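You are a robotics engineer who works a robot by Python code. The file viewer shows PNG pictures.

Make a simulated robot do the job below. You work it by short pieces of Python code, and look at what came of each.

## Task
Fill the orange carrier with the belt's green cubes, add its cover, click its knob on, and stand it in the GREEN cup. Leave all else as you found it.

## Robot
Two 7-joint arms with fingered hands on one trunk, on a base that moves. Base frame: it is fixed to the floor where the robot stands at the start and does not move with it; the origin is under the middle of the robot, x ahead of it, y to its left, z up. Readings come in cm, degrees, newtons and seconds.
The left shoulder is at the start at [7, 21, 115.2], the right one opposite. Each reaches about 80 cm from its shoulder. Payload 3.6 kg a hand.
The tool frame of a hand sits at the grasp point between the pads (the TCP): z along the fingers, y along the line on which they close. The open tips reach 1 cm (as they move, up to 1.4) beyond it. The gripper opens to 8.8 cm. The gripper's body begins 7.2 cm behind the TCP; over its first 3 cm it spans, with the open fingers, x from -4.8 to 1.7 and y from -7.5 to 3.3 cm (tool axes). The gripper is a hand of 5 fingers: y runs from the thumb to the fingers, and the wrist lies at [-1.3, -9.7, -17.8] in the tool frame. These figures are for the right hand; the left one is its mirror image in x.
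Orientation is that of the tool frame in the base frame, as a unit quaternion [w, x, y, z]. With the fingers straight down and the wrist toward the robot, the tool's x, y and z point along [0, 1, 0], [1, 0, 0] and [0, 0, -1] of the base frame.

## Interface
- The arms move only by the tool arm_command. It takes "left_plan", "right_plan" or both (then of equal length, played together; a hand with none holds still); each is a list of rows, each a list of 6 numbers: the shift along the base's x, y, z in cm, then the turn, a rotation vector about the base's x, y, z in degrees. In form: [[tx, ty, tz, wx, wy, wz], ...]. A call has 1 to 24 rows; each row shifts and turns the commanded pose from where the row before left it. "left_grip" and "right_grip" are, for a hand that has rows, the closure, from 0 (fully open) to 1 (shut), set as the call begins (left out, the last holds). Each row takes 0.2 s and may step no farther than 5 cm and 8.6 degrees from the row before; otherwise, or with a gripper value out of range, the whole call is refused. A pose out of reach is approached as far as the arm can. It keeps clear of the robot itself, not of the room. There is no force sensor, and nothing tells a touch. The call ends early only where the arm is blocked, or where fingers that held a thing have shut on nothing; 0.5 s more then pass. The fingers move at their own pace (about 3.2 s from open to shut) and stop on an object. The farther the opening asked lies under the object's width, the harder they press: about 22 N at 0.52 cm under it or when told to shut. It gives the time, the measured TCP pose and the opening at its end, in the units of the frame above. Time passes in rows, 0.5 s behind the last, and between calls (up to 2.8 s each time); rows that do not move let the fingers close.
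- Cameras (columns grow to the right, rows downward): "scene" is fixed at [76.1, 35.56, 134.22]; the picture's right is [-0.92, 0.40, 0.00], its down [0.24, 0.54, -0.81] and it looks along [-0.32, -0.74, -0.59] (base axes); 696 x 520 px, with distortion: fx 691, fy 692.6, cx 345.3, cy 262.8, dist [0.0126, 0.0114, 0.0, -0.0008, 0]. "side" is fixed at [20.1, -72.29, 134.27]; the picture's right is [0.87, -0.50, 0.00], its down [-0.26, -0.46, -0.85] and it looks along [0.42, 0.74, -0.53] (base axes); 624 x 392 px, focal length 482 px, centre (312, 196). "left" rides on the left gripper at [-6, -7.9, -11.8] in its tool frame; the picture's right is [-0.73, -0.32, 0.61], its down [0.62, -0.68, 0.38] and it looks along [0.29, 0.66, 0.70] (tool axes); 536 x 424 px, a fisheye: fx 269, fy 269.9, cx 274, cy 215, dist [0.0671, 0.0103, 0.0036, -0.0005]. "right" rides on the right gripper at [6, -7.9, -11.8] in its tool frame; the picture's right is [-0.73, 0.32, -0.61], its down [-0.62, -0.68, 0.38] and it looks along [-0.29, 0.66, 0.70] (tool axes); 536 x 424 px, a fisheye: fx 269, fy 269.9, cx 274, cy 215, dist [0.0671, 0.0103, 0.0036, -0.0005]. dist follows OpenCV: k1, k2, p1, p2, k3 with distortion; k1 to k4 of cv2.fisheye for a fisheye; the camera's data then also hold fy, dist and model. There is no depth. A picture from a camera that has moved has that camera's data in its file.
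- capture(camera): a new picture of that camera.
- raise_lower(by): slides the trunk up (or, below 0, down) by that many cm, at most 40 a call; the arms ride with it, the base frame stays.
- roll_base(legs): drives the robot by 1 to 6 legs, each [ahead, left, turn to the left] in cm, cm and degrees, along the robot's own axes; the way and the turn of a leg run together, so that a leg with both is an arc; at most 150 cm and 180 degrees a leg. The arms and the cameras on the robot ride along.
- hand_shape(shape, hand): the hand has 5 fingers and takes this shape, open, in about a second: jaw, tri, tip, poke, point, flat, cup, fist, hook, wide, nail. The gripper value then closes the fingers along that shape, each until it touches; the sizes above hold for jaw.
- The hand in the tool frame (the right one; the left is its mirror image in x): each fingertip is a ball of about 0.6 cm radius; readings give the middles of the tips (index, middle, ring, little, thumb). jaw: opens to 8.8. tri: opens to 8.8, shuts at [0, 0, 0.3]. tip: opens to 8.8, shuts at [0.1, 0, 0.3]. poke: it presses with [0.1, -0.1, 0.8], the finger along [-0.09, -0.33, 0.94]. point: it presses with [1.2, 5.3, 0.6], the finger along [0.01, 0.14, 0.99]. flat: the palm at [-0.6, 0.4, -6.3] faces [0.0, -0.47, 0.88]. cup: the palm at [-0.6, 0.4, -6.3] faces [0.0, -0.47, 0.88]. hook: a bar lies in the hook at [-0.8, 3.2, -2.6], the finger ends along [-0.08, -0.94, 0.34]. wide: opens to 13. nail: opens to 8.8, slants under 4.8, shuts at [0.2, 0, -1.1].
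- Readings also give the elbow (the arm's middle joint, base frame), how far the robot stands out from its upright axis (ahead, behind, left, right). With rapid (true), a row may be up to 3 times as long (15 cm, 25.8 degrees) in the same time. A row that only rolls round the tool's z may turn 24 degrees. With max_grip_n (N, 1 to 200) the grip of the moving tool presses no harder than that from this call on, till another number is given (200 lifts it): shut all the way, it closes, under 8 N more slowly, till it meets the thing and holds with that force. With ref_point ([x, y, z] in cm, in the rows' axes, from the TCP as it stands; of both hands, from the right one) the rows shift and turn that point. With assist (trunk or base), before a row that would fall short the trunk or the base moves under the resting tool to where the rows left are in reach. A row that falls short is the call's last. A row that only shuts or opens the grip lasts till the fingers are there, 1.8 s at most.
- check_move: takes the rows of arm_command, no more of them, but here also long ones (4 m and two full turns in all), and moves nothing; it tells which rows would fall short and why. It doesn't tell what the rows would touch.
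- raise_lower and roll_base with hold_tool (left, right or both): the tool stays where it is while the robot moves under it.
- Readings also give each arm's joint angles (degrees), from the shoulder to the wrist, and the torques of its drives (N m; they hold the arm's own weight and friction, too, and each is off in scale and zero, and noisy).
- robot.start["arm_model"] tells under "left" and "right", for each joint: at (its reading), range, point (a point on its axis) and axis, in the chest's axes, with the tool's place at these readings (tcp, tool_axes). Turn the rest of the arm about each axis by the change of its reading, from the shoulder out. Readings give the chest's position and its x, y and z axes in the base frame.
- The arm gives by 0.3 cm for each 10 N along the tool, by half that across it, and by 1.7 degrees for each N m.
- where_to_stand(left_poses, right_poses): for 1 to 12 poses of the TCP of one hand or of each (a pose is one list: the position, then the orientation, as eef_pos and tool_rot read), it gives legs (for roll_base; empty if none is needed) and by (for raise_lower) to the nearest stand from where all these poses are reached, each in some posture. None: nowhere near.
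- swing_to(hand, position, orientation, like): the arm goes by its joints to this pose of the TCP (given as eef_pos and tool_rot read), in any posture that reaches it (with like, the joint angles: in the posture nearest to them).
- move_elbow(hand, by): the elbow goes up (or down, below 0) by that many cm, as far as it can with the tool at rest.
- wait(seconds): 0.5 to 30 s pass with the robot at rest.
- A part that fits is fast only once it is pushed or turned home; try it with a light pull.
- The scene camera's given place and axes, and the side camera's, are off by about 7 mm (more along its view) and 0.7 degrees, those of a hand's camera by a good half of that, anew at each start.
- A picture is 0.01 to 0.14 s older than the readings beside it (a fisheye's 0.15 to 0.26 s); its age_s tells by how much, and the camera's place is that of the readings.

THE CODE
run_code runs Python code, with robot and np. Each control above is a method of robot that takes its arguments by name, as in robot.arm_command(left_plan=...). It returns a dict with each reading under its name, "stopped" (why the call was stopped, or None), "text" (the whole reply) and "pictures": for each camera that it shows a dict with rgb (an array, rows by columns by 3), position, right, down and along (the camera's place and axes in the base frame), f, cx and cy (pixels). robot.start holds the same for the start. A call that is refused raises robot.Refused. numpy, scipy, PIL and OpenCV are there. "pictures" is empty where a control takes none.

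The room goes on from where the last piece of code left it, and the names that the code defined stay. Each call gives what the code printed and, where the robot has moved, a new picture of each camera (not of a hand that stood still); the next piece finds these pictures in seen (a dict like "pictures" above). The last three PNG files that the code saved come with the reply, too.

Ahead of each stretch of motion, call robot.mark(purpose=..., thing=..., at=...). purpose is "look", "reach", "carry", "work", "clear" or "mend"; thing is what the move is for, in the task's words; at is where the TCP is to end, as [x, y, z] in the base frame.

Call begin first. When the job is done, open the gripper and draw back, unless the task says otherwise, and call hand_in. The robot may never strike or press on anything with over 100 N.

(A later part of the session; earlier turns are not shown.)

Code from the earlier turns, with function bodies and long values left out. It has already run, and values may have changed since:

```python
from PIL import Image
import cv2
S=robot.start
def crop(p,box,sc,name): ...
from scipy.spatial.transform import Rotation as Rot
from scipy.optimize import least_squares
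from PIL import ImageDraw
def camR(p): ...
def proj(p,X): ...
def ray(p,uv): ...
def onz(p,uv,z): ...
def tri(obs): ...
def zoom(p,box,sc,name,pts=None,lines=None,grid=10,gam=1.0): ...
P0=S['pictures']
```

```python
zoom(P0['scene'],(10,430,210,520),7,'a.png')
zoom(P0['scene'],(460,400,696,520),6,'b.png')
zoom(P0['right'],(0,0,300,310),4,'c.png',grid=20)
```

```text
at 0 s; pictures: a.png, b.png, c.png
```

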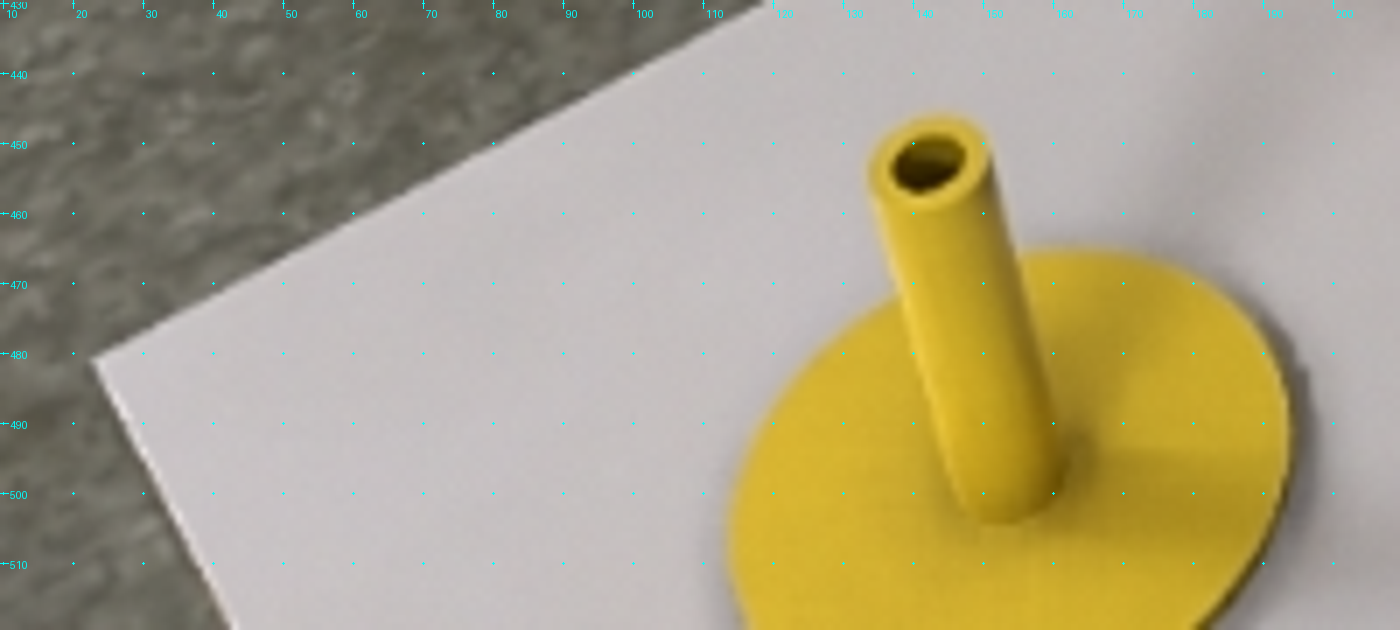

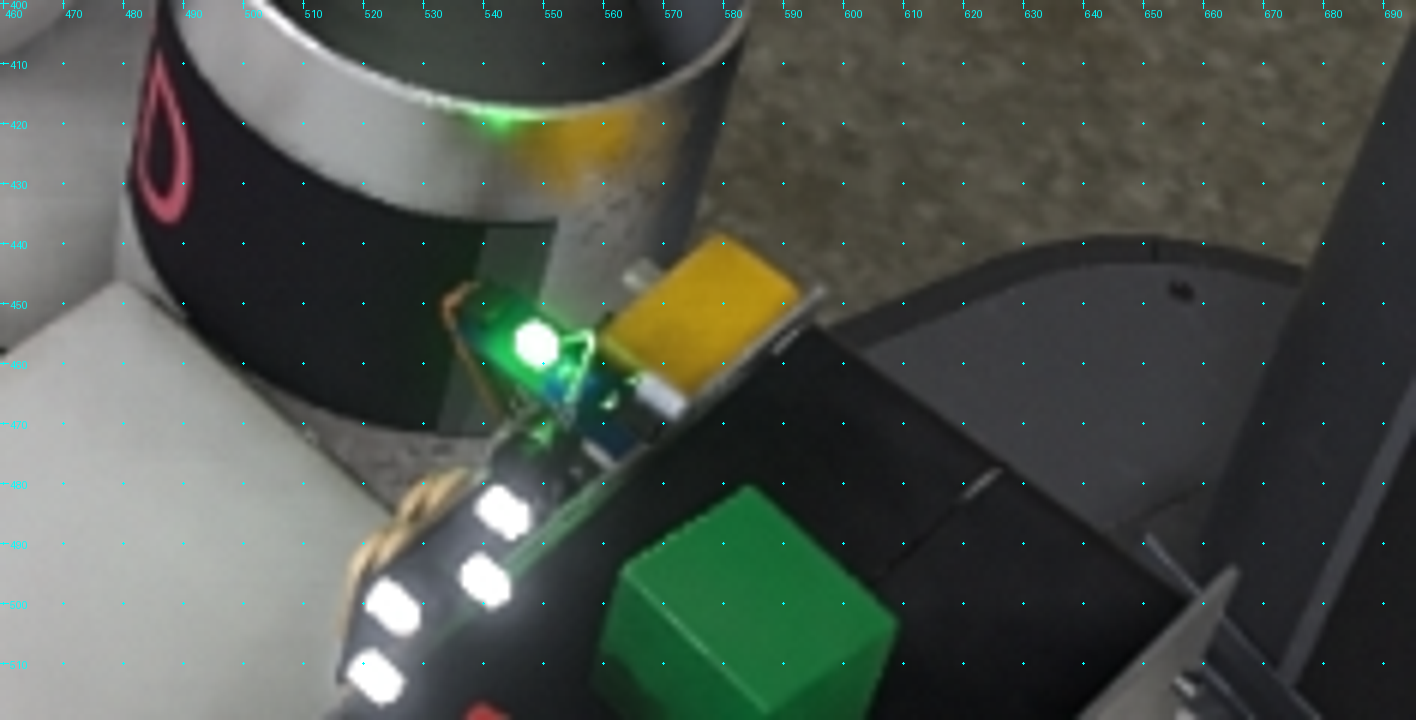

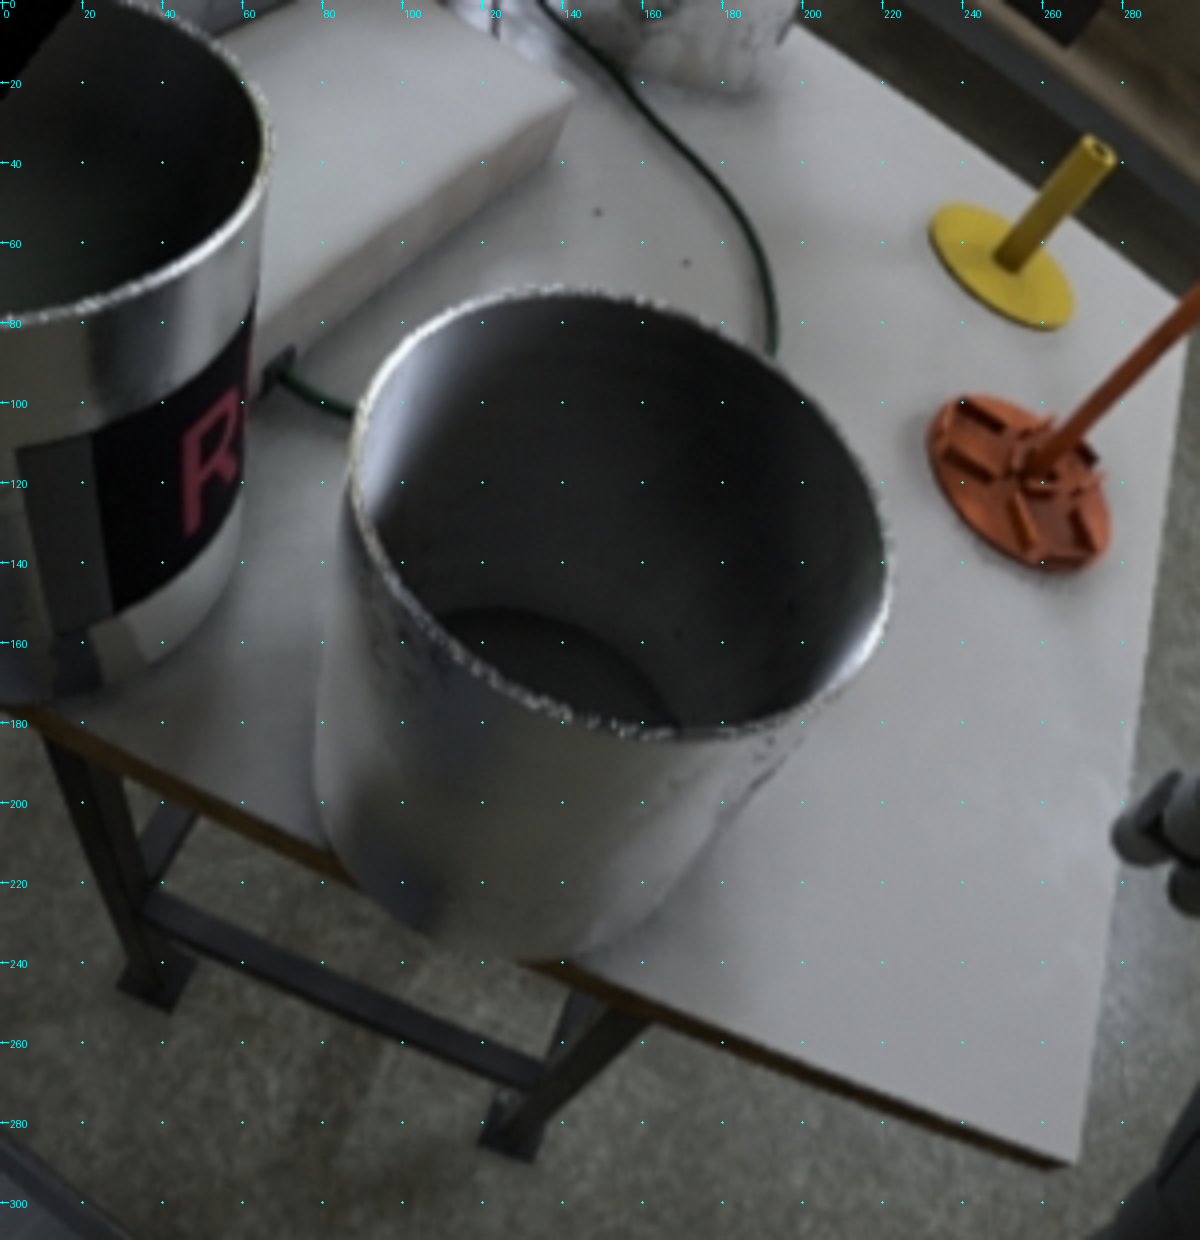

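```python
CAL={k:np.zeros(6) for k in ['scene','side','left','right']}
def corr(p,c):
    R=camR(p); q=dict(p)
    q['position']=np.array(p['position'])+R.T@c[:3]
    R2=Rot.from_rotvec(np.radians(c[3:6])).as_matrix().T@R
    q['right'],q['down'],q['along']=R2
    return q
VIEWS={(k,0):P0[k] for k in P0}
def C(k,i): return corr(VIEWS[(k,i)],CAL[k])
OBS={
'post':{('side',0):(387.7,269.5),('scene',0):(237.4,337.8),('left',0):(484.8,202.8),('right',0):(305,69)},
'tube':{('side',0):(413.8,241.6),('scene',0):(142.3,452.8),('left',0):(406.4,193.8),('right',0):(274.3,36.8)},
'T_far':{('side',0):(486.5,276),('scene',0):(22.6,481),('left',0):(407.6,153)},
'T_near':{('scene',0):(366,297.8),('right',0):(269,290)},
'T_d1':{('side',0):(321,279),('left',0):(433,291.5),('scene',0):(321.7,499.2),('right',0):(171,65)},
'T_d2':{('side',0):(307,270),('left',0):(420.7,307.3),('right',0):(149,52.3)},
'T_d3':{('side',0):(307,296),('left',0):(459.3,303.3),('scene',0):(351,464.5)},
'knob':{('side',0):(310,319.8),('scene',0):(353.3,392.5),('left',0):(507.5,292.7)},
'box1':{('side',0):(302.5,249.5),('left',0):(402,312.5),('right',0):(143,22.5)},
'box2':{('left',0):(474,384.5),('scene',0):(479.5,446.5)},
'g1a':{('scene',0):(584,480.3),('side',0):(192.5,222.5)},
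'g1b':{('scene',0):(609,503),('side',0):(185.3,216.5)},
'g1c':{('scene',0):(587.5,518),('side',0):(197.5,211)},
'g1d':{('scene',0):(563,494.5),('side',0):(205,216.5)},
'g2a':{('left',0):(344.5,377.5),('side',0):(248,194)},
'g2b':{('left',0):(358.5,387),('side',0):(240.5,200.5)},
'g2c':{('left',0):(349.7,402),('side',0):(229.5,197)},
'g2d':{('left',0):(336.3,391.8),('side',0):(237.5,190.5)},
'wa':{('left',0):(318.5,362.5),('side',0):(260,182)},
'wb':{('left',0):(331,354.5),('side',0):(266.5,187.5)},
'wc':{('left',0):(339,369),('side',0):(255,191)},
'wd':{('left',0):(326.5,377.3),('side',0):(249,185.5)},
}
KNOWN=[]  # (view, X, uv, sigma px)
PT={}
def BA(verbose=True):
    names=list(OBS); cams=list(CAL)
    x0=np.concatenate([CAL[k] for k in cams]+[tri([(C(*v),np.array(uv)) for v,uv in OBS[n].items()])[0] for n in names]+[[66]])
    def res(x,show=False):
        cal={k:x[6*i:6*i+6] for i,k in enumerate(cams)}
        cc={v:corr(p,cal[v[0]]) for v,p in VIEWS.items()}
        r=[]
        for k in cams:
            s=np.array([.4,.4,.6,.4,.4,.4])*(1 if k in('scene','side') else .55)
            r+=list(cal[k]/s)
        for i,n in enumerate(names):
            X=x[24+3*i:27+3*i]; e=[]
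            for v,uv in OBS[n].items():
                d=proj(cc[v],X)[0]-uv; e.append((v,np.round(d,1)))
                sg=0.5
                if v[0] in('left','right'): sg=np.hypot(.5,269*.04/np.linalg.norm(X-cc[v]['position']))
                r+=list(d/sg)
            if n.startswith('T_'): r.append((X[2]-x[-1])/.03)
            if show: print(n,X,' '.join(f'{v[0][:2]}{v[1]}{d}' for v,d in e))
            PT[n]=X.copy()
        for v,X,uv,sg in KNOWN:
            d=proj(cc[v],X)[0]-uv; r+=list(d/sg)
            if show: print('known',v,d)
        return np.array(r)
    s=least_squares(res,x0,loss='soft_l1',f_scale=2)
    for i,k in enumerate(cams): CAL[k]=s.x[6*i:6*i+6]
    res(s.x,verbose); print(CAL,'table',s.x[-1])
BA()
def Rq(q): return Rot.from_quat([q[1],q[2],q[3],q[0]])
def tips(r,h): return np.array(r[h+'_eef_pos'])+Rq(r[h+'_tool_rot']).apply(np.array(r[h+'_fingertips']))
tp=np.vstack([tips(S,'left'),tips(S,'right')])
zoom(P0['scene'],(280,90,500,270),6,'a.png',pts=proj(C('scene',0),tp))
zoom(P0['right'],(200,180,360,380),6,'b.png',pts=proj(C('right',0),tp[5:]),gam=.7)
zoom(P0['left'],(190,180,340,380),6,'c.png',pts=proj(C('left',0),tp[:5]),gam=.7)
```

```text
post [ 63.24 -23.55  78.87] si0[0.1 0.4] sc0[0.  0.1] le0[0.1 0. ] ri0[ 0.1 -0.5]
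tube [ 76.65 -15.28  74.45] si0[-0.1 -0.1] sc0[-0.   0.1] le0[0.1 0. ] ri0[0.1 0.1]
T_far [ 90.07 -24.14  66.15] si0[-0.1 -0.2] sc0[-0.1 -0.1] le0[0.1 0.1]
T_near [ 39.36 -37.87  66.16] sc0[ 0.1 -0.1] ri0[ 0.  -0.1]
T_d1 [59.41 -7.59 66.16] si0[ 0.1 -0. ] le0[0.1 0.1] sc0[-0.1  0. ] ri0[-0.1  0.1]
T_d2 [58.25 -3.72 66.16] si0[0.1 0.2] le0[-0.1 -0. ] ri0[-0.2 -0. ]
T_d3 [ 54.41 -10.51  66.16] si0[ 0.1 -0. ] le0[ 0.2 -0. ] sc0[0.1 0.1]
knob [ 50.44 -18.55  68.85] si0[-0.2  0.1] sc0[ 0. -0.] le0[-0.1 -0.3]
box1 [58.99 -0.31 69.2 ] si0[-0.2 -0.2] le0[-0.1 -0.1] ri0[0.1 0.2]
box2 [40.62 -4.63 69.15] le0[0.  0.1] sc0[-0.  0.]
g1a [38.57  8.48 78.14] sc0[-0.2  0. ] si0[-0.3 -0.1]
g1b [38.03 11.36 78.06] sc0[-0.  0.] si0[-0.1 -0. ]
g1c [40.92 11.83 78.15] sc0[ 0.2 -0.1] si0[0.5 0.1]
g1d [41.48  9.   78.27] sc0[ 0. -0.] si0[0.1 0. ]
g2a [52.71 12.77 78.2 ] le0[-0.   0.2] si0[0.2 0. ]
g2b [50.2  11.17 78.19] le0[ 0. -0.] si0[-0. -0.]
g2c [48.6  13.76 78.19] le0[ 0.  -0.4] si0[-0.4 -0.1]
g2d [51.15 15.25 78.28] le0[ 0.  -0.2] si0[-0.3 -0. ]
wa [57.27 16.27 78.17] le0[0.  0.3] si0[ 0.4 -0. ]
wb [57.48 13.29 78.17] le0[0.  0.2] si0[ 0.3 -0. ]
wc [54.48 12.98 78.33] le0[0.  0.1] si0[0.1 0. ]
wd [54.21 15.84 78.36] le0[ 0.  -0.2] si0[-0.2 -0. ]
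{'scene': array([ 0.21,  0.26, -0.9 , -0.28,  0.32,  0.19]), 'side': array([-0.08,  0.35, -0.29, -0.14, -0.  ,  0.07]), 'left': array([ 0.27, -0.02, -0.02, -0.01,  0.21, -0.09]), 'right': array([ 0.08, -0.27, -0.18,  0.16,  0.13, -0.08])} table 66.15789518507083
at 0 s; pictures: a.png, b.png, c.png
```

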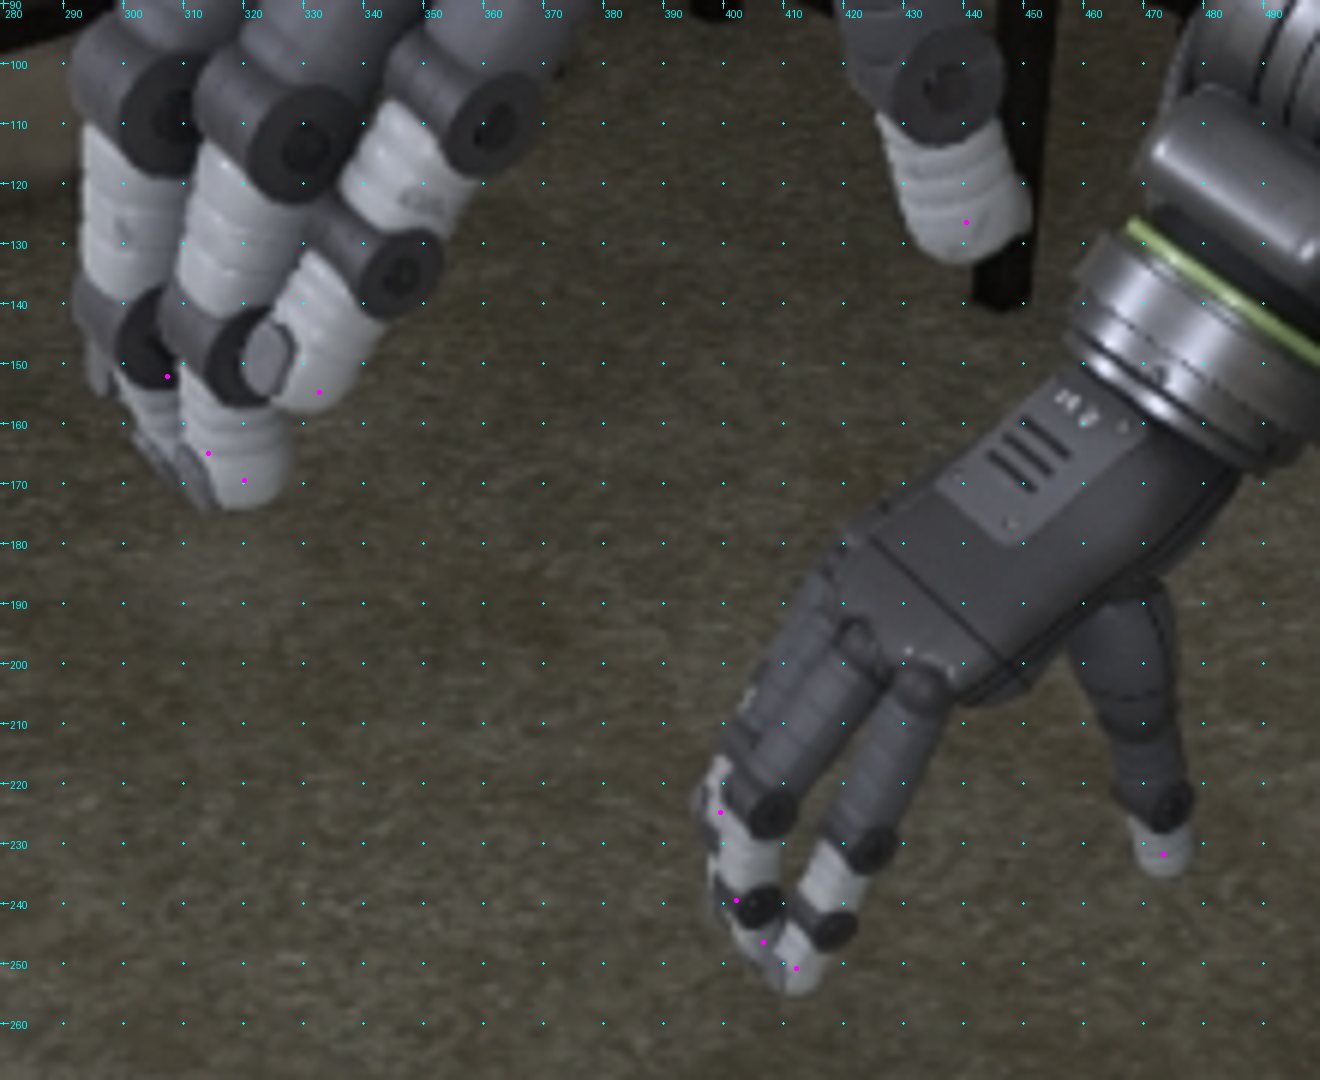

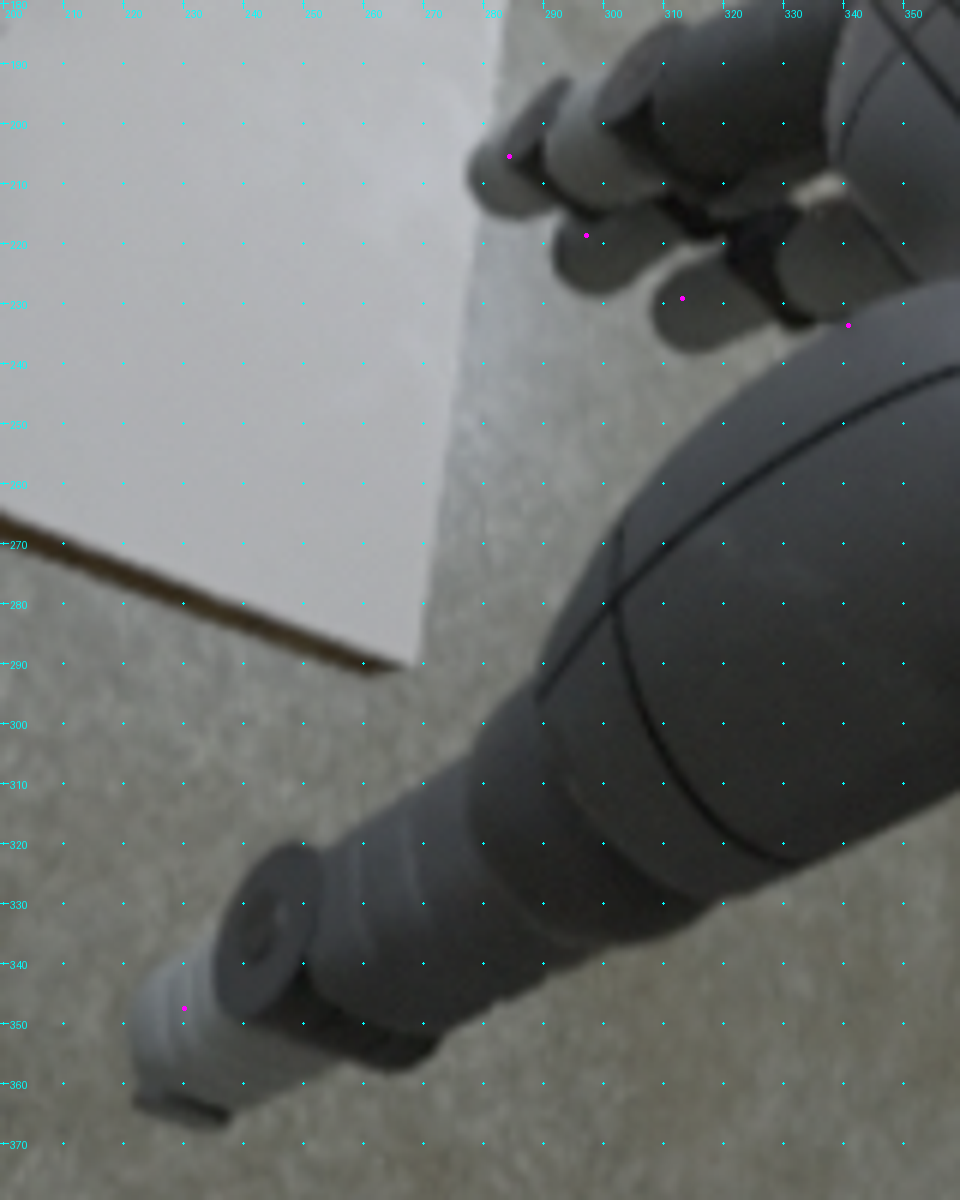

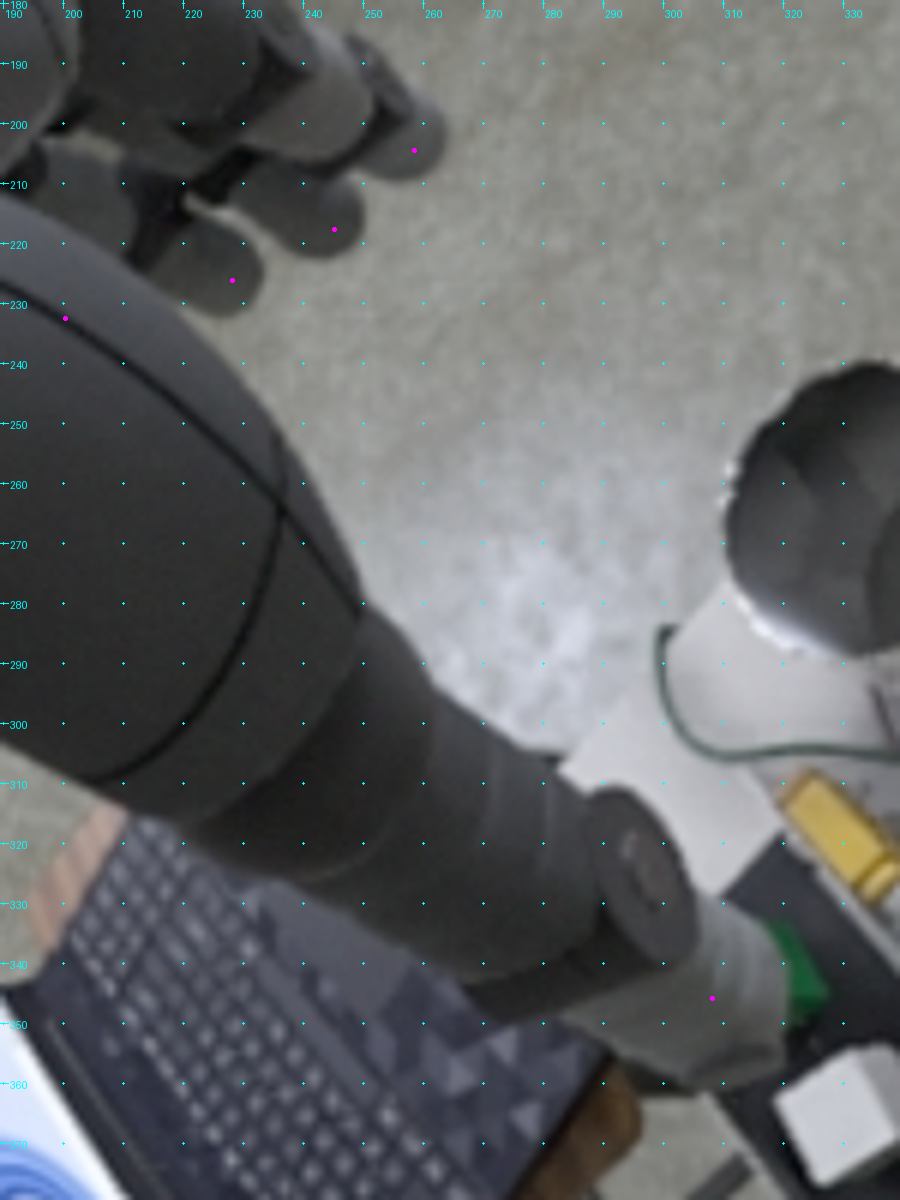

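```python
def tool2w(r,h,p): return np.array(r[h+'_eef_pos'])+Rq(r[h+'_tool_rot']).apply(np.array(p,float))
nom=np.array([[.51,4.88,.16],[-.92,4.97,.32],[-2.3,5.0,0.0],[-3.58,4.8,-1.6],[0,-5,.07]])
mir=nom*[-1,1,1]
KNOWN[:]=[]
for X,uv in zip(tool2w(S,'right',nom),[(284.8,208.3),(298.7,221.3),(315.3,231)]): KNOWN.append((('right',0),X,np.array(uv),1.5))
for X,uv in zip(tool2w(S,'left',mir),[(256.5,202),(243,215.2),(226,224.8)]): KNOWN.append((('left',0),X,np.array(uv),1.5))
KNOWN+= [(('scene',0),tool2w(S,'right',nom[4]),np.array((473.4,231)),1.),(('scene',0),tool2w(S,'right',nom[0]),np.array((412,250.8)),1.),
 (('scene',0),tool2w(S,'left',mir[4]),np.array((439.5,124)),2.),(('scene',0),tool2w(S,'left',mir[2]),np.array((319.5,166)),2.)]
BA()
for h in('left','right'):
    print(Rq(S[h+'_tool_rot']).inv().apply(P0[h]['position']-S[h+'_eef_pos']))
zoom(P0['scene'],(200,370,295,445),14,'a.png',gam=.8)
zoom(P0['side'],(350,295,415,345),18,'b.png',gam=.8)
```

```text
post [ 63.15 -23.4   78.87] si0[0.  0.4] sc0[0.  0.1] le0[ 0.1 -0. ] ri0[ 0.1 -0.5]
tube [ 76.5  -15.16  74.47] si0[-0.1 -0.1] sc0[-0.  0.] le0[0.1 0. ] ri0[0.1 0. ]
T_far [ 89.85 -23.98  66.21] si0[-0.1 -0.3] sc0[-0.1 -0.1] le0[0.1 0.1]
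T_near [ 39.39 -37.66  66.22] sc0[ 0.1 -0. ] ri0[ 0.1 -0.1]
T_d1 [59.33 -7.51 66.22] si0[ 0.1 -0. ] le0[0.  0.1] sc0[-0.1  0. ] ri0[-0.1  0.1]
T_d2 [58.17 -3.66 66.22] si0[0.1 0.2] le0[-0.1 -0. ] ri0[-0.2  0. ]
T_d3 [ 54.35 -10.42  66.22] si0[ 0.1 -0. ] le0[ 0.2 -0. ] sc0[0.  0.1]
knob [ 50.4  -18.43  68.9 ] si0[-0.2  0.1] sc0[ 0. -0.] le0[-0.1 -0.3]
box1 [58.91 -0.27 69.26] si0[-0.2 -0.2] le0[-0.1 -0.1] ri0[0.1 0.2]
box2 [40.62 -4.58 69.19] le0[0.  0.1] sc0[-0.  0.]
g1a [38.59  8.48 78.14] sc0[-0.1  0. ] si0[-0.3 -0.1]
g1b [38.05 11.36 78.07] sc0[-0.  0.] si0[-0. -0.]
g1c [40.93 11.83 78.15] sc0[ 0.2 -0.1] si0[0.6 0.1]
g1d [41.48  9.   78.27] sc0[ 0. -0.] si0[0.1 0. ]
g2a [52.64 12.73 78.23] le0[-0.   0.2] si0[0.2 0. ]
g2b [50.15 11.13 78.21] le0[ 0. -0.] si0[-0. -0.]
g2c [48.55 13.71 78.22] le0[ 0.  -0.4] si0[-0.4 -0.1]
g2d [51.09 15.2  78.31] le0[ 0.  -0.2] si0[-0.3 -0. ]
wa [57.18 16.21 78.19] le0[0.  0.3] si0[ 0.4 -0. ]
wb [57.39 13.25 78.2 ] le0[0.  0.2] si0[ 0.3 -0. ]
wc [54.41 12.94 78.35] le0[0.  0.1] si0[0.1 0. ]
wd [54.14 15.78 78.39] le0[ 0.  -0.2] si0[-0.2 -0. ]
known ('right', 0) [ 0.31 -0.25]
known ('right', 0) [-0.26 -0.31]
known ('right', 0) [-0.42 -0.04]
known ('left', 0) [-0.25  0.12]
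known ('left', 0) [ 0.05 -0.01]
known ('left', 0) [0.68 0.4 ]
known ('scene', 0) [-0.24 -0.03]
known ('scene', 0) [ 0.21 -0.24]
known ('scene', 0) [0.03 0.29]
known ('scene', 0) [0.22 0.67]
{'scene': array([ 0.35,  0.43, -0.62, -0.23,  0.28,  0.19]), 'side': array([-0.12,  0.37,  0.14, -0.13, -0.03,  0.07]), 'left': array([ 0.39,  0.12,  0.12, -0.03,  0.17, -0.1 ]), 'right': array([-0.01, -0.42, -0.11,  0.15,  0.1 , -0.1 ])} table 66.22038644751507
[ -5.95  -8.04 -11.93]
[  5.78  -8.04 -11.68]
at 0 s; pictures: a.png, b.png
```

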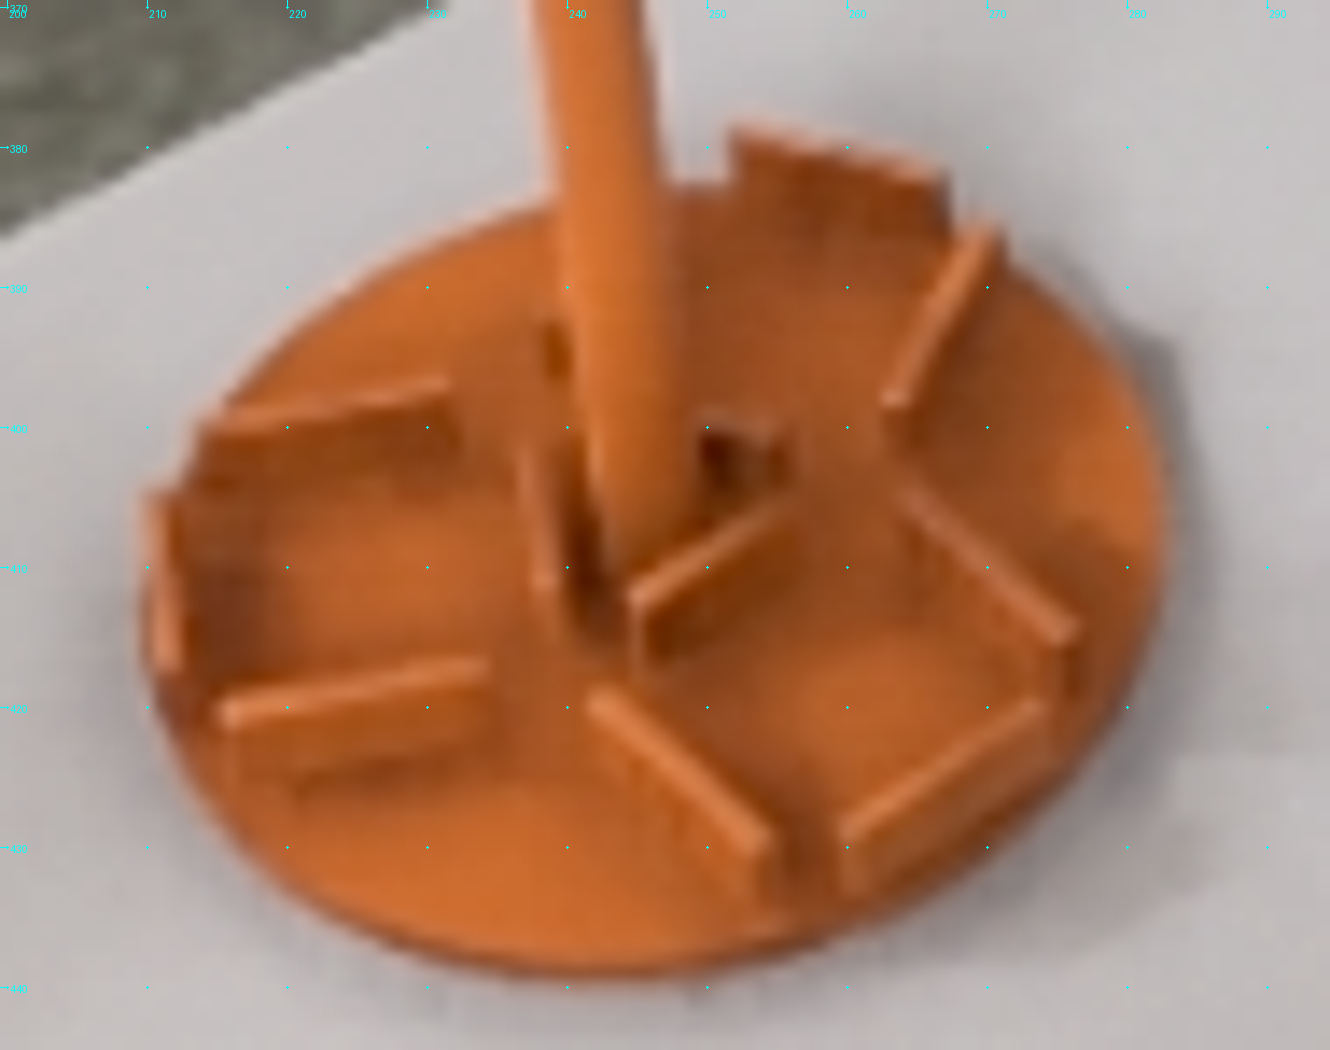

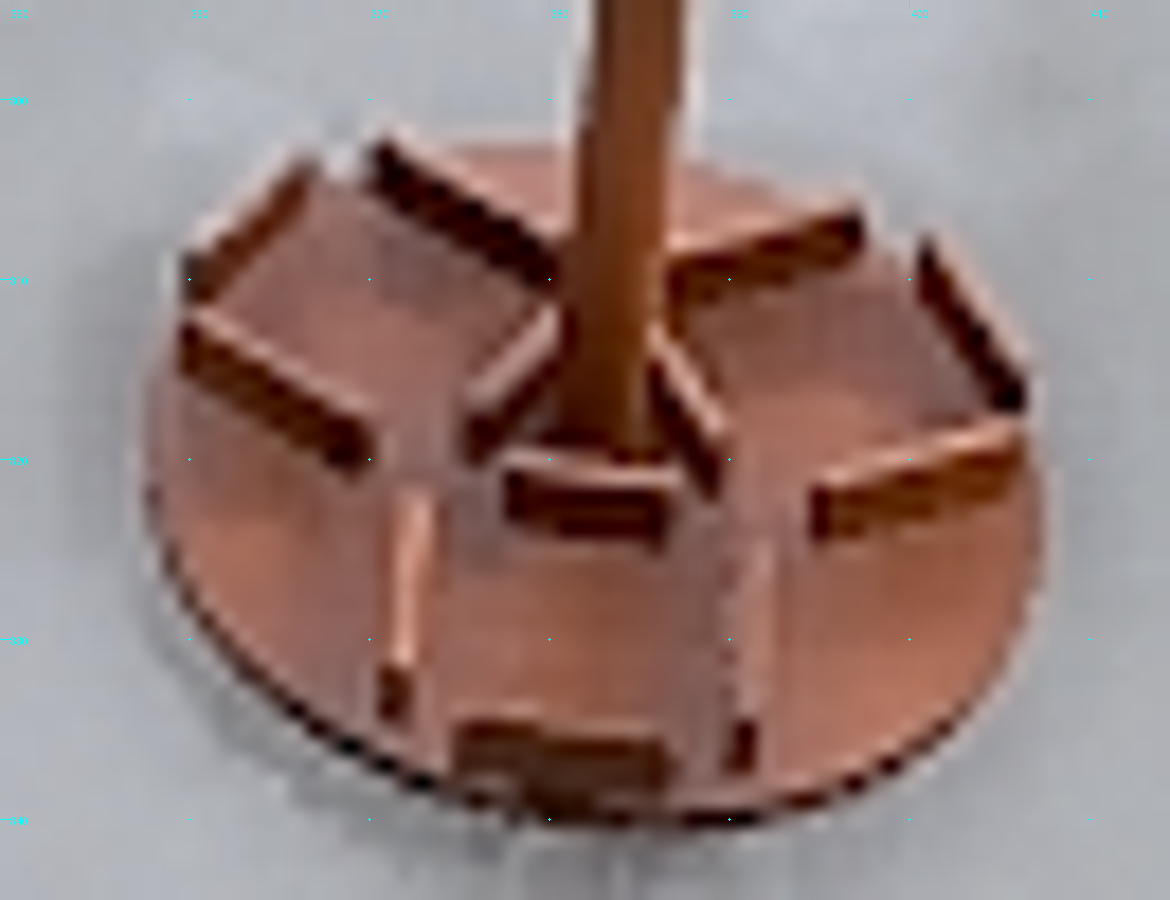

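```python
wobs={('scene',0):[(210.2,404.8),(211.5,416.8),(237,401.5),(238.5,411.3),(214,399.7),(231.5,396.8),(215.3,420.4),(234,416.8),(245,412.3),(255.5,405.5),(260,429.2),(273.7,419.7),(242.2,419.5),(254,429.3),(264.3,404.7),(275.7,414.7),(252,378.5),(267,382),(270.2,385.7),(263.3,398.2)],
('side',0):[(401,307),(406.3,315.5),(385.7,312.5),(389.3,318.2),(394.5,320.8),(406,318.2),(397.3,305.3),(360,311.7),(370,317.5),(375.5,316.7),(380.3,312),(377.7,320),(387,321),(372.7,322),(371.7,331.3),(391.7,324.5),(391,334)]}
def walls(x):
    cx,cy,yaw,z,ri,ai,ro,ao,s,r1,r2=x; out=[]
    for k in range(3):
        a=np.radians(yaw+120*k); u=np.array([np.cos(a),np.sin(a),0]); v=np.array([-u[1],u[0],0]); c=np.array([cx,cy,z])
        for r,t in [(ri,ai),(ri,-ai),(ro,ao),(ro,-ao),(r1,s),(r2,s),(r1,-s),(r2,-s)]: out.append(c+r*u+t*v)
    return np.array(out)
def fitcar():
    x=np.array([63.15,-23.4,-4,67.3,.9,.9,4.5,1.1,1.8,1.6,3.9])
    for it in range(3):
        idx={v:[np.argmin(np.linalg.norm(proj(C(*v),walls(x))-uv,axis=1)) for uv in L] for v,L in wobs.items()}
        s=least_squares(lambda x:np.concatenate([(proj(C(*v),walls(x))[idx[v]]-np.array(L)).ravel() for v,L in wobs.items()]),x,loss='soft_l1'); x=s.x
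    print(x,np.std(s.fun)); return x
CAR=fitcar()
def circ(c,r,n=60):
    a=np.linspace(0,2*np.pi,n); return np.array(c,float)+np.stack([r*np.cos(a),r*np.sin(a),0*a],1)
def fitcirc(obs,x0):
    def res(x): return np.array([np.linalg.norm(onz(C(*v),uv,x[2])[:2]-x[:2])-x[3] for v,L in obs.items() for uv in L])
    s=least_squares(res,x0); return s.x,np.std(s.fun)
print('cardisc',fitcirc({('scene',0):[(282.7,405),(243,438),(220,395),(230,387),(209.6,413),(270,429),(220,431)],('side',0):[(357.5,319),(407.3,324),(384,339),(378,302.5),(366,333),(400,335)],('left',0):[(460.3,228),(505.3,229),(483,251),(490,208.5)]},[63,-23,66.5,4.8]))
print('covdisc',fitcirc({('scene',0):[(113.3,507),(193.5,491),(163,464.7),(130,476.3),(185,513),(181,470)],('side',0):[(431,274),(412,285.3),(400,258.5),(398,281.5),(424,263.5)],('left',0):[(395.4,211),(432.8,208),(413,228),(416,192)]},[76.5,-15,66.5,4.5]))
print('tube',fitcirc({('scene',0):[(133.6,454.5),(151,451),(144,446),(140.5,459.5)],('side',0):[(409.5,241.5),(418.2,242)]},[76.5,-15,74.5,1]))
print('hole',[np.linalg.norm(onz(C('scene',0),uv,74.47)-PT['tube']) for uv in [(136.8,454),(147.7,451.5),(143.3,448.5),(141.3,457.2)]])
print('post w',np.linalg.norm(onz(C('scene',0),(233.2,339),78.7)-onz(C('scene',0),(241.6,338),78.7)))
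print('knob',fitcirc({('scene',0):[(341.2,393),(365.4,392),(353.3,383)],('side',0):[(301.3,320),(318.7,320),(310,313.3),(310,326.2)],('left',0):[(498.6,293),(516.2,293),(508,283.7),(507,301.7)]},[50.4,-18.4,69,1.6]))
print('gcup',fitcirc({('side',0):[(320,188),(366.3,188),(342,176),(344,199.5),(330,197),(360,195.5)],('left',0):[(310.5,266),(333,239.5),(333,288.5),(320,285.5),(356.5,262)]},[72,5,77,5.5]))
for uv in [(267.5,178),(279,173.8),(285,179),(273.5,183)]: print('g3',onz(C('side',0),uv,78.22))
for uv in [(208.8,206.3),(218,199.7),(228.5,203.3),(219,210.3)]: print('red',onz(C('side',0),uv,78.22))
zoom(P0['left'],(295,230,385,310),12,'a.png',gam=.7)
zoom(P0['side'],(305,165,380,250),12,'b.png',gam=.7)
zoom(P0['scene'],(330,370,380,425),16,'c.png',gam=.5)
```

```text
[ 63.16 -23.34 -11.06  67.49   1.     0.82   4.39   1.06   1.72   1.64
   3.92] 0.22428211122308445
cardisc (array([ 63.13, -23.33,  66.64,   4.59]), np.float64(0.05531018167228643))
covdisc (array([ 76.51, -15.16,  66.65,   4.38]), np.float64(0.0562277410586464))
tube (array([ 76.49, -15.26,  74.37,   0.88]), np.float64(0.008816051877497916))
hole [np.float64(0.5573089151790354), np.float64(0.5617630460487554), np.float64(0.5598169707475357), np.float64(0.5631321770756743)]
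post w 0.9790843291020547
knob (array([ 50.41, -18.43,  68.95,   1.57]), np.float64(0.03368899572639443))
gcup (array([72.41,  4.84, 78.12,  5.07]), np.float64(0.10433769107113491))
g3 [59.37 17.02 78.22]
g3 [62.57 17.46 78.22]
g3 [62.67 14.57 78.22]
g3 [59.56 14.25 78.22]
red [43.46 12.35 78.22]
red [46.07 13.85 78.22]
red [47.5  11.37 78.22]
red [44.78  9.83 78.22]
at 0 s; pictures: a.png, b.png, c.png
```

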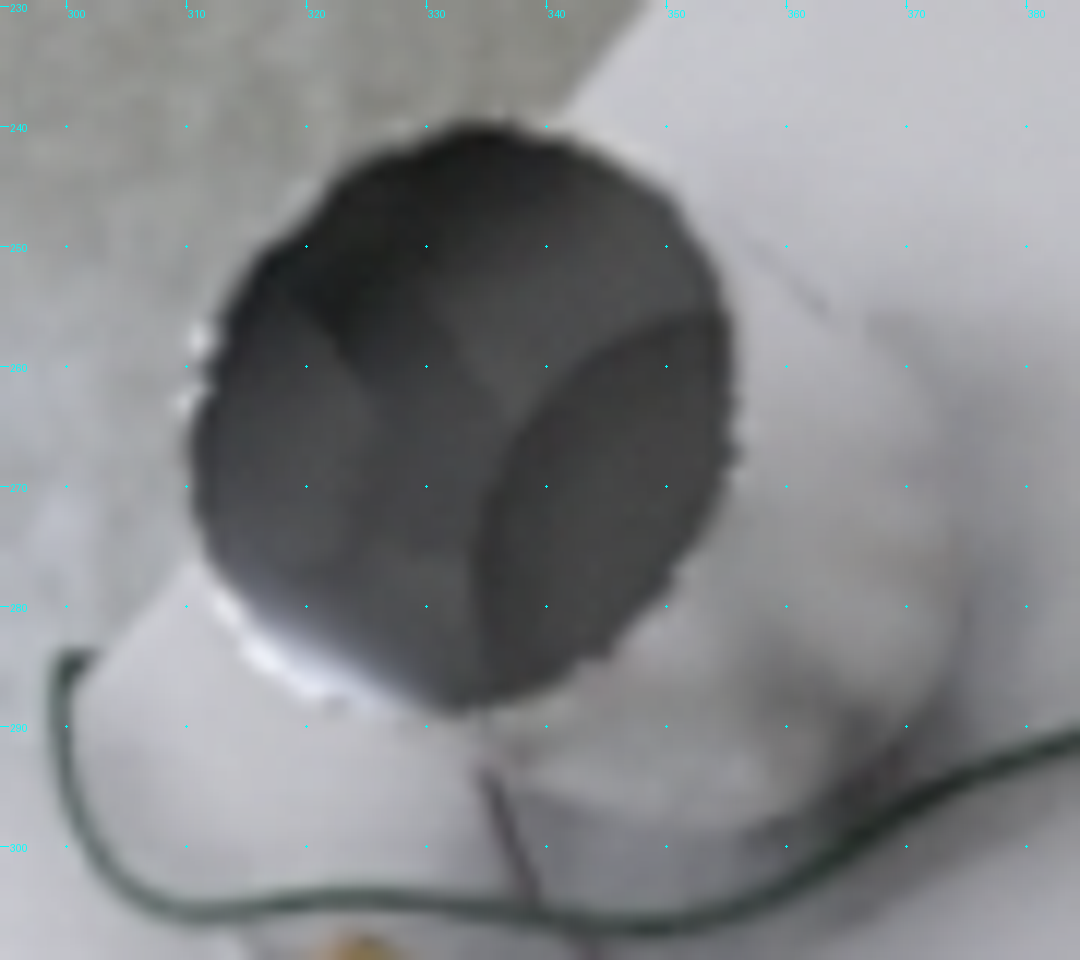

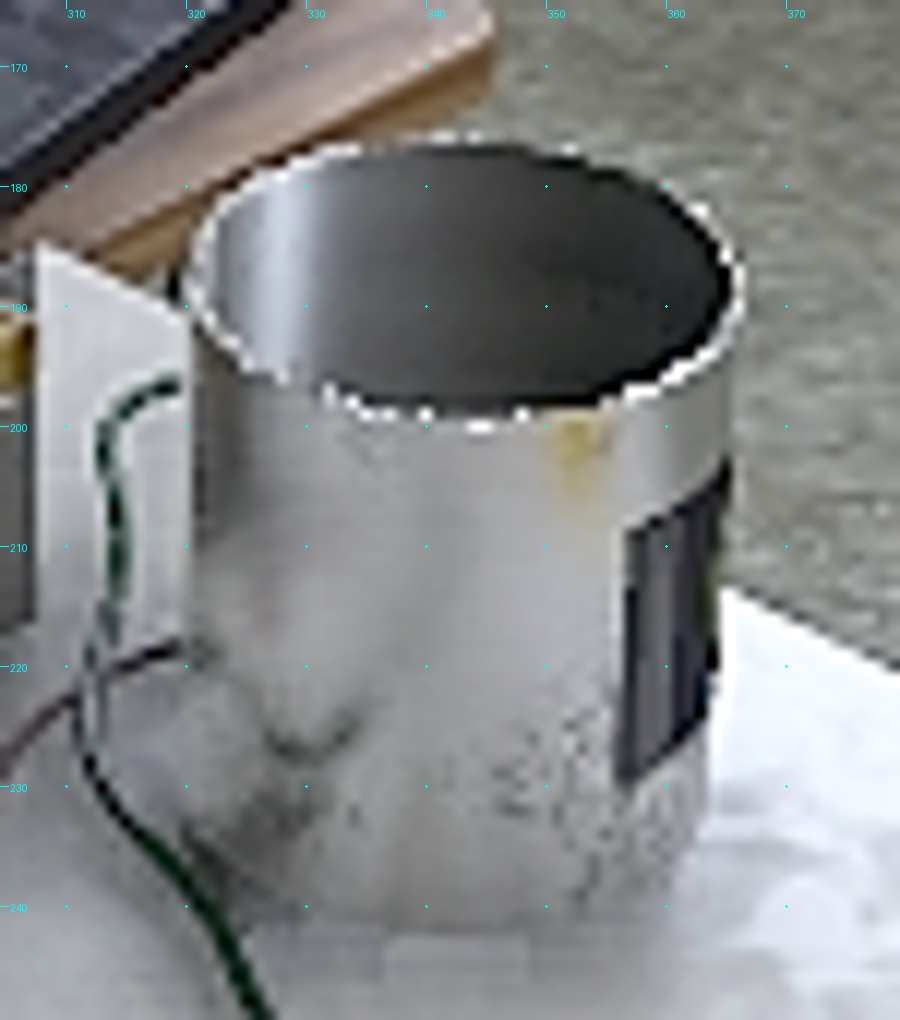

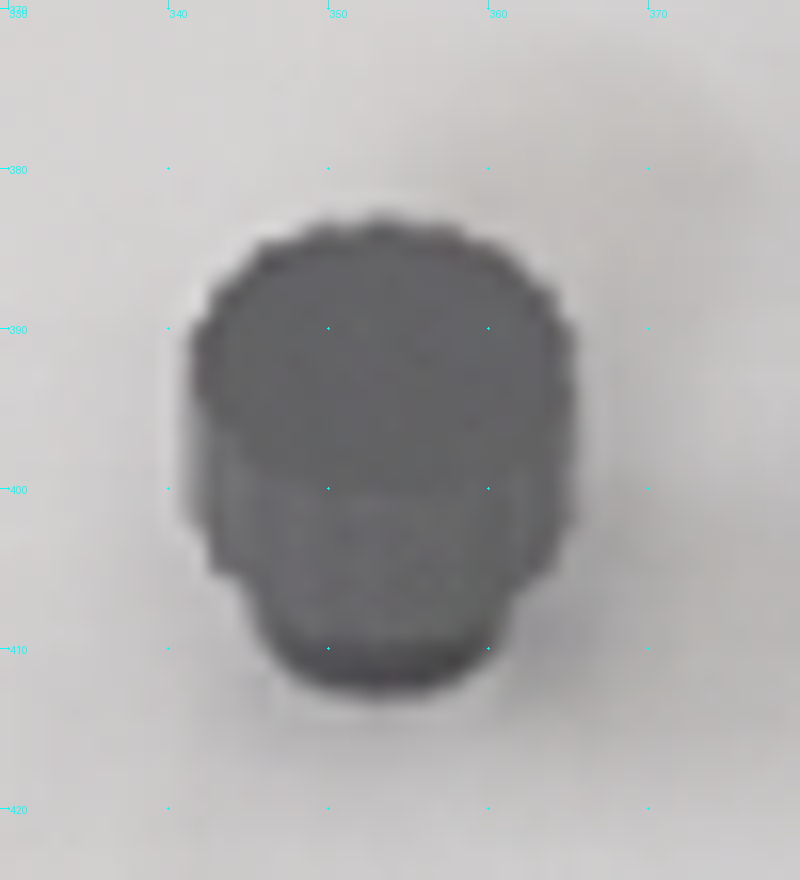

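```python
def Rt(psi,roll=0,pitch=0):
    # psi: heading of tool y; roll about tool y; pitch about tool x
    R0=Rot.from_matrix(np.array([[0,1,0],[1,0,0],[0,0,-1.]]).T)
    return Rot.from_euler('z',psi,degrees=True)*R0*Rot.from_euler('y',roll,degrees=True)*Rot.from_euler('x',pitch,degrees=True)
def qR(R): q=R.as_quat(); return [float(q[3]),float(q[0]),float(q[1]),float(q[2])]
AM=S['arm_model']
def FK(h,q):
    m=AM[h]; R=np.eye(3); t=np.zeros(3); pts=[]
    for i in range(7):
        p=np.array(m['point'][i]); a=np.array(m['axis'][i]); a=a/np.linalg.norm(a)
        pts.append(R@p+t)
        Ri=Rot.from_rotvec(a*np.radians(q[i]-m['at'][i])).as_matrix()
        t=R@(p-Ri@p)+t; R=R@Ri
    return R@np.array(m['tcp'])+t, R@np.array(m['tool_axes']).T, np.array(pts)
def IK(h,pos,R,chest=(0.2,-.15,115.2),hd=0,q0=None,n=6):
    m=AM[h]; lo,hi=np.array(m['range']).T; Z=Rot.from_euler('z',hd,degrees=True)
    p=Z.inv().apply(np.array(pos)-chest); Rm=(Z.inv()*R).as_matrix(); best=None; rng=np.random.default_rng(0)
    mid=(lo+hi)/2; half=(hi-lo)/2
    def res(q):
        a,b,_=FK(h,q); return np.concatenate([a-p,30*Rot.from_matrix(b@Rm.T).as_rotvec(),0.3*((q-mid)/half)**4])
    for k in range(n):
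        s0=np.clip(q0 if (k==0 and q0 is not None) else np.array([30,30,0,70,0,0,0])+rng.normal(0,30,7),lo+1,hi-1)
        s=least_squares(res,s0,bounds=(lo,hi),max_nfev=60)
        if best is None or s.cost<best.cost: best=s
    e=Z.apply(FK(h,best.x)[2][3])+chest
    return np.round(best.x),round(np.linalg.norm(best.fun[:6]),2),np.round(e)
for uv in [(38,245),(128,283)]: print('leg',onz(C('right',0),uv,0))
for z in(15,25,30): print('base',z,[onz(C('right',0),uv,z) for uv in [(0,283),(40,315),(57,350),(40,400)]],[onz(C('scene',0),uv,z) for uv in [(600,453),(645,438)]])
print('green led',tri([(C('scene',0),np.array((549,457))),(C('side',0),np.array((200.5,244.5)))]))
print('white led',tri([(C('left',0),np.array((388.3,407.3))),(C('side',0),np.array((222,214)))]),tri([(C('left',0),np.array((400,420.5))),(C('side',0),np.array((211,219)))]))
print('stick',tri([(C('left',0),np.array((393,406))),(C('side',0),np.array((225,215.5)))]))
for uv in [(153,232),(210,205.5),(289,168.5)]: print('far wall',[onz(C('side',0),uv,z) for z in(75.2,76,77)])
for uv in [(306,362),(354,423)]: print('far wall L',[onz(C('left',0),uv,z) for z in(75.2,76,77)])
print([onz(C('scene',0),(665,494),z) for z in(75.2,76,77)])
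for uv in [(178,108),(256,76)]: print('laptop top',[onz(C('side',0),uv,z) for z in(75,80,85)])
print(tri([(C('left',0),np.array((136,350))),(C('side',0),np.array((256,76)))]))
print(Rt(0,15).as_matrix())
```

```text
leg [38.    4.63  0.  ]
leg [ 46.45 -25.29   0.  ]
base 15 [array([22.49,  1.02, 15.  ]), array([ 22.66, -11.56,  15.  ]), array([ 18.27, -19.74,  15.  ]), array([  6.15, -22.67,  15.  ])] [array([-11.21, -26.95,  15.  ]), array([-22.74, -26.16,  15.  ])]
base 25 [array([22.75, -2.08, 25.  ]), array([ 22.9 , -13.03,  25.  ]), array([ 19.07, -20.16,  25.  ]), array([  8.52, -22.72,  25.  ])] [array([ -3.89, -21.64,  25.  ]), array([-14.45, -20.91,  25.  ])]
base 30 [array([22.88, -3.63, 30.  ]), array([ 23.01, -13.77,  30.  ]), array([ 19.47, -20.37,  30.  ]), array([  9.7 , -22.74,  30.  ])] [array([ -0.23, -18.98,  30.  ]), array([-10.31, -18.29,  30.  ])]
green led (array([38.41,  3.64, 75.85]), [array([ 0.4, -0.2]), array([0.2, 0.1])])
white led (array([44.92,  8.08, 78.26]), [array([0.1, 0.8]), array([0.6, 0.1])]) (array([42.27,  7.29, 78.39]), [array([0.1, 0.8]), array([0.6, 0.1])])
stick (array([44.99,  7.12, 78.46]), [array([ 0.1, -0.5]), array([-0.4, -0.1])])
far wall [array([31.5 , 13.45, 75.2 ]), array([31.34, 12.28, 76.  ]), array([31.15, 10.82, 77.  ])]
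far wall [array([45.08, 17.12, 75.2 ]), array([44.74, 15.9 , 76.  ]), array([44.31, 14.38, 77.  ])]
far wall [array([68.3 , 23.51, 75.2 ]), array([67.64, 22.21, 76.  ]), array([66.82, 20.57, 77.  ])]
far wall L [array([59.05, 20.25, 75.2 ]), array([58.88, 19.8 , 76.  ]), array([58.67, 19.24, 77.  ])]
far wall L [array([44.71, 16.05, 75.2 ]), array([44.78, 15.67, 76.  ]), array([44.86, 15.19, 77.  ])]
[array([30.37, 11.51, 75.2 ]), array([30.99, 11.84, 76.  ]), array([31.76, 12.27, 77.  ])]
laptop top [array([56.13, 78.47, 75.  ]), array([53.06, 65.66, 80.  ]), array([49.99, 52.86, 85.  ])]
laptop top [array([91.78, 95.77, 75.  ]), array([85.68, 81.5 , 80.  ]), array([79.58, 67.23, 85.  ])]
(array([81.62, 71.5 , 83.68]), [array([0.6, 0.7]), array([ 0.6, -0.6])])
[[ 0.    1.    0.  ]
 [ 0.97  0.    0.26]
 [ 0.26  0.   -0.97]]
at 0 s; pictures: none, as the robot has not moved
```

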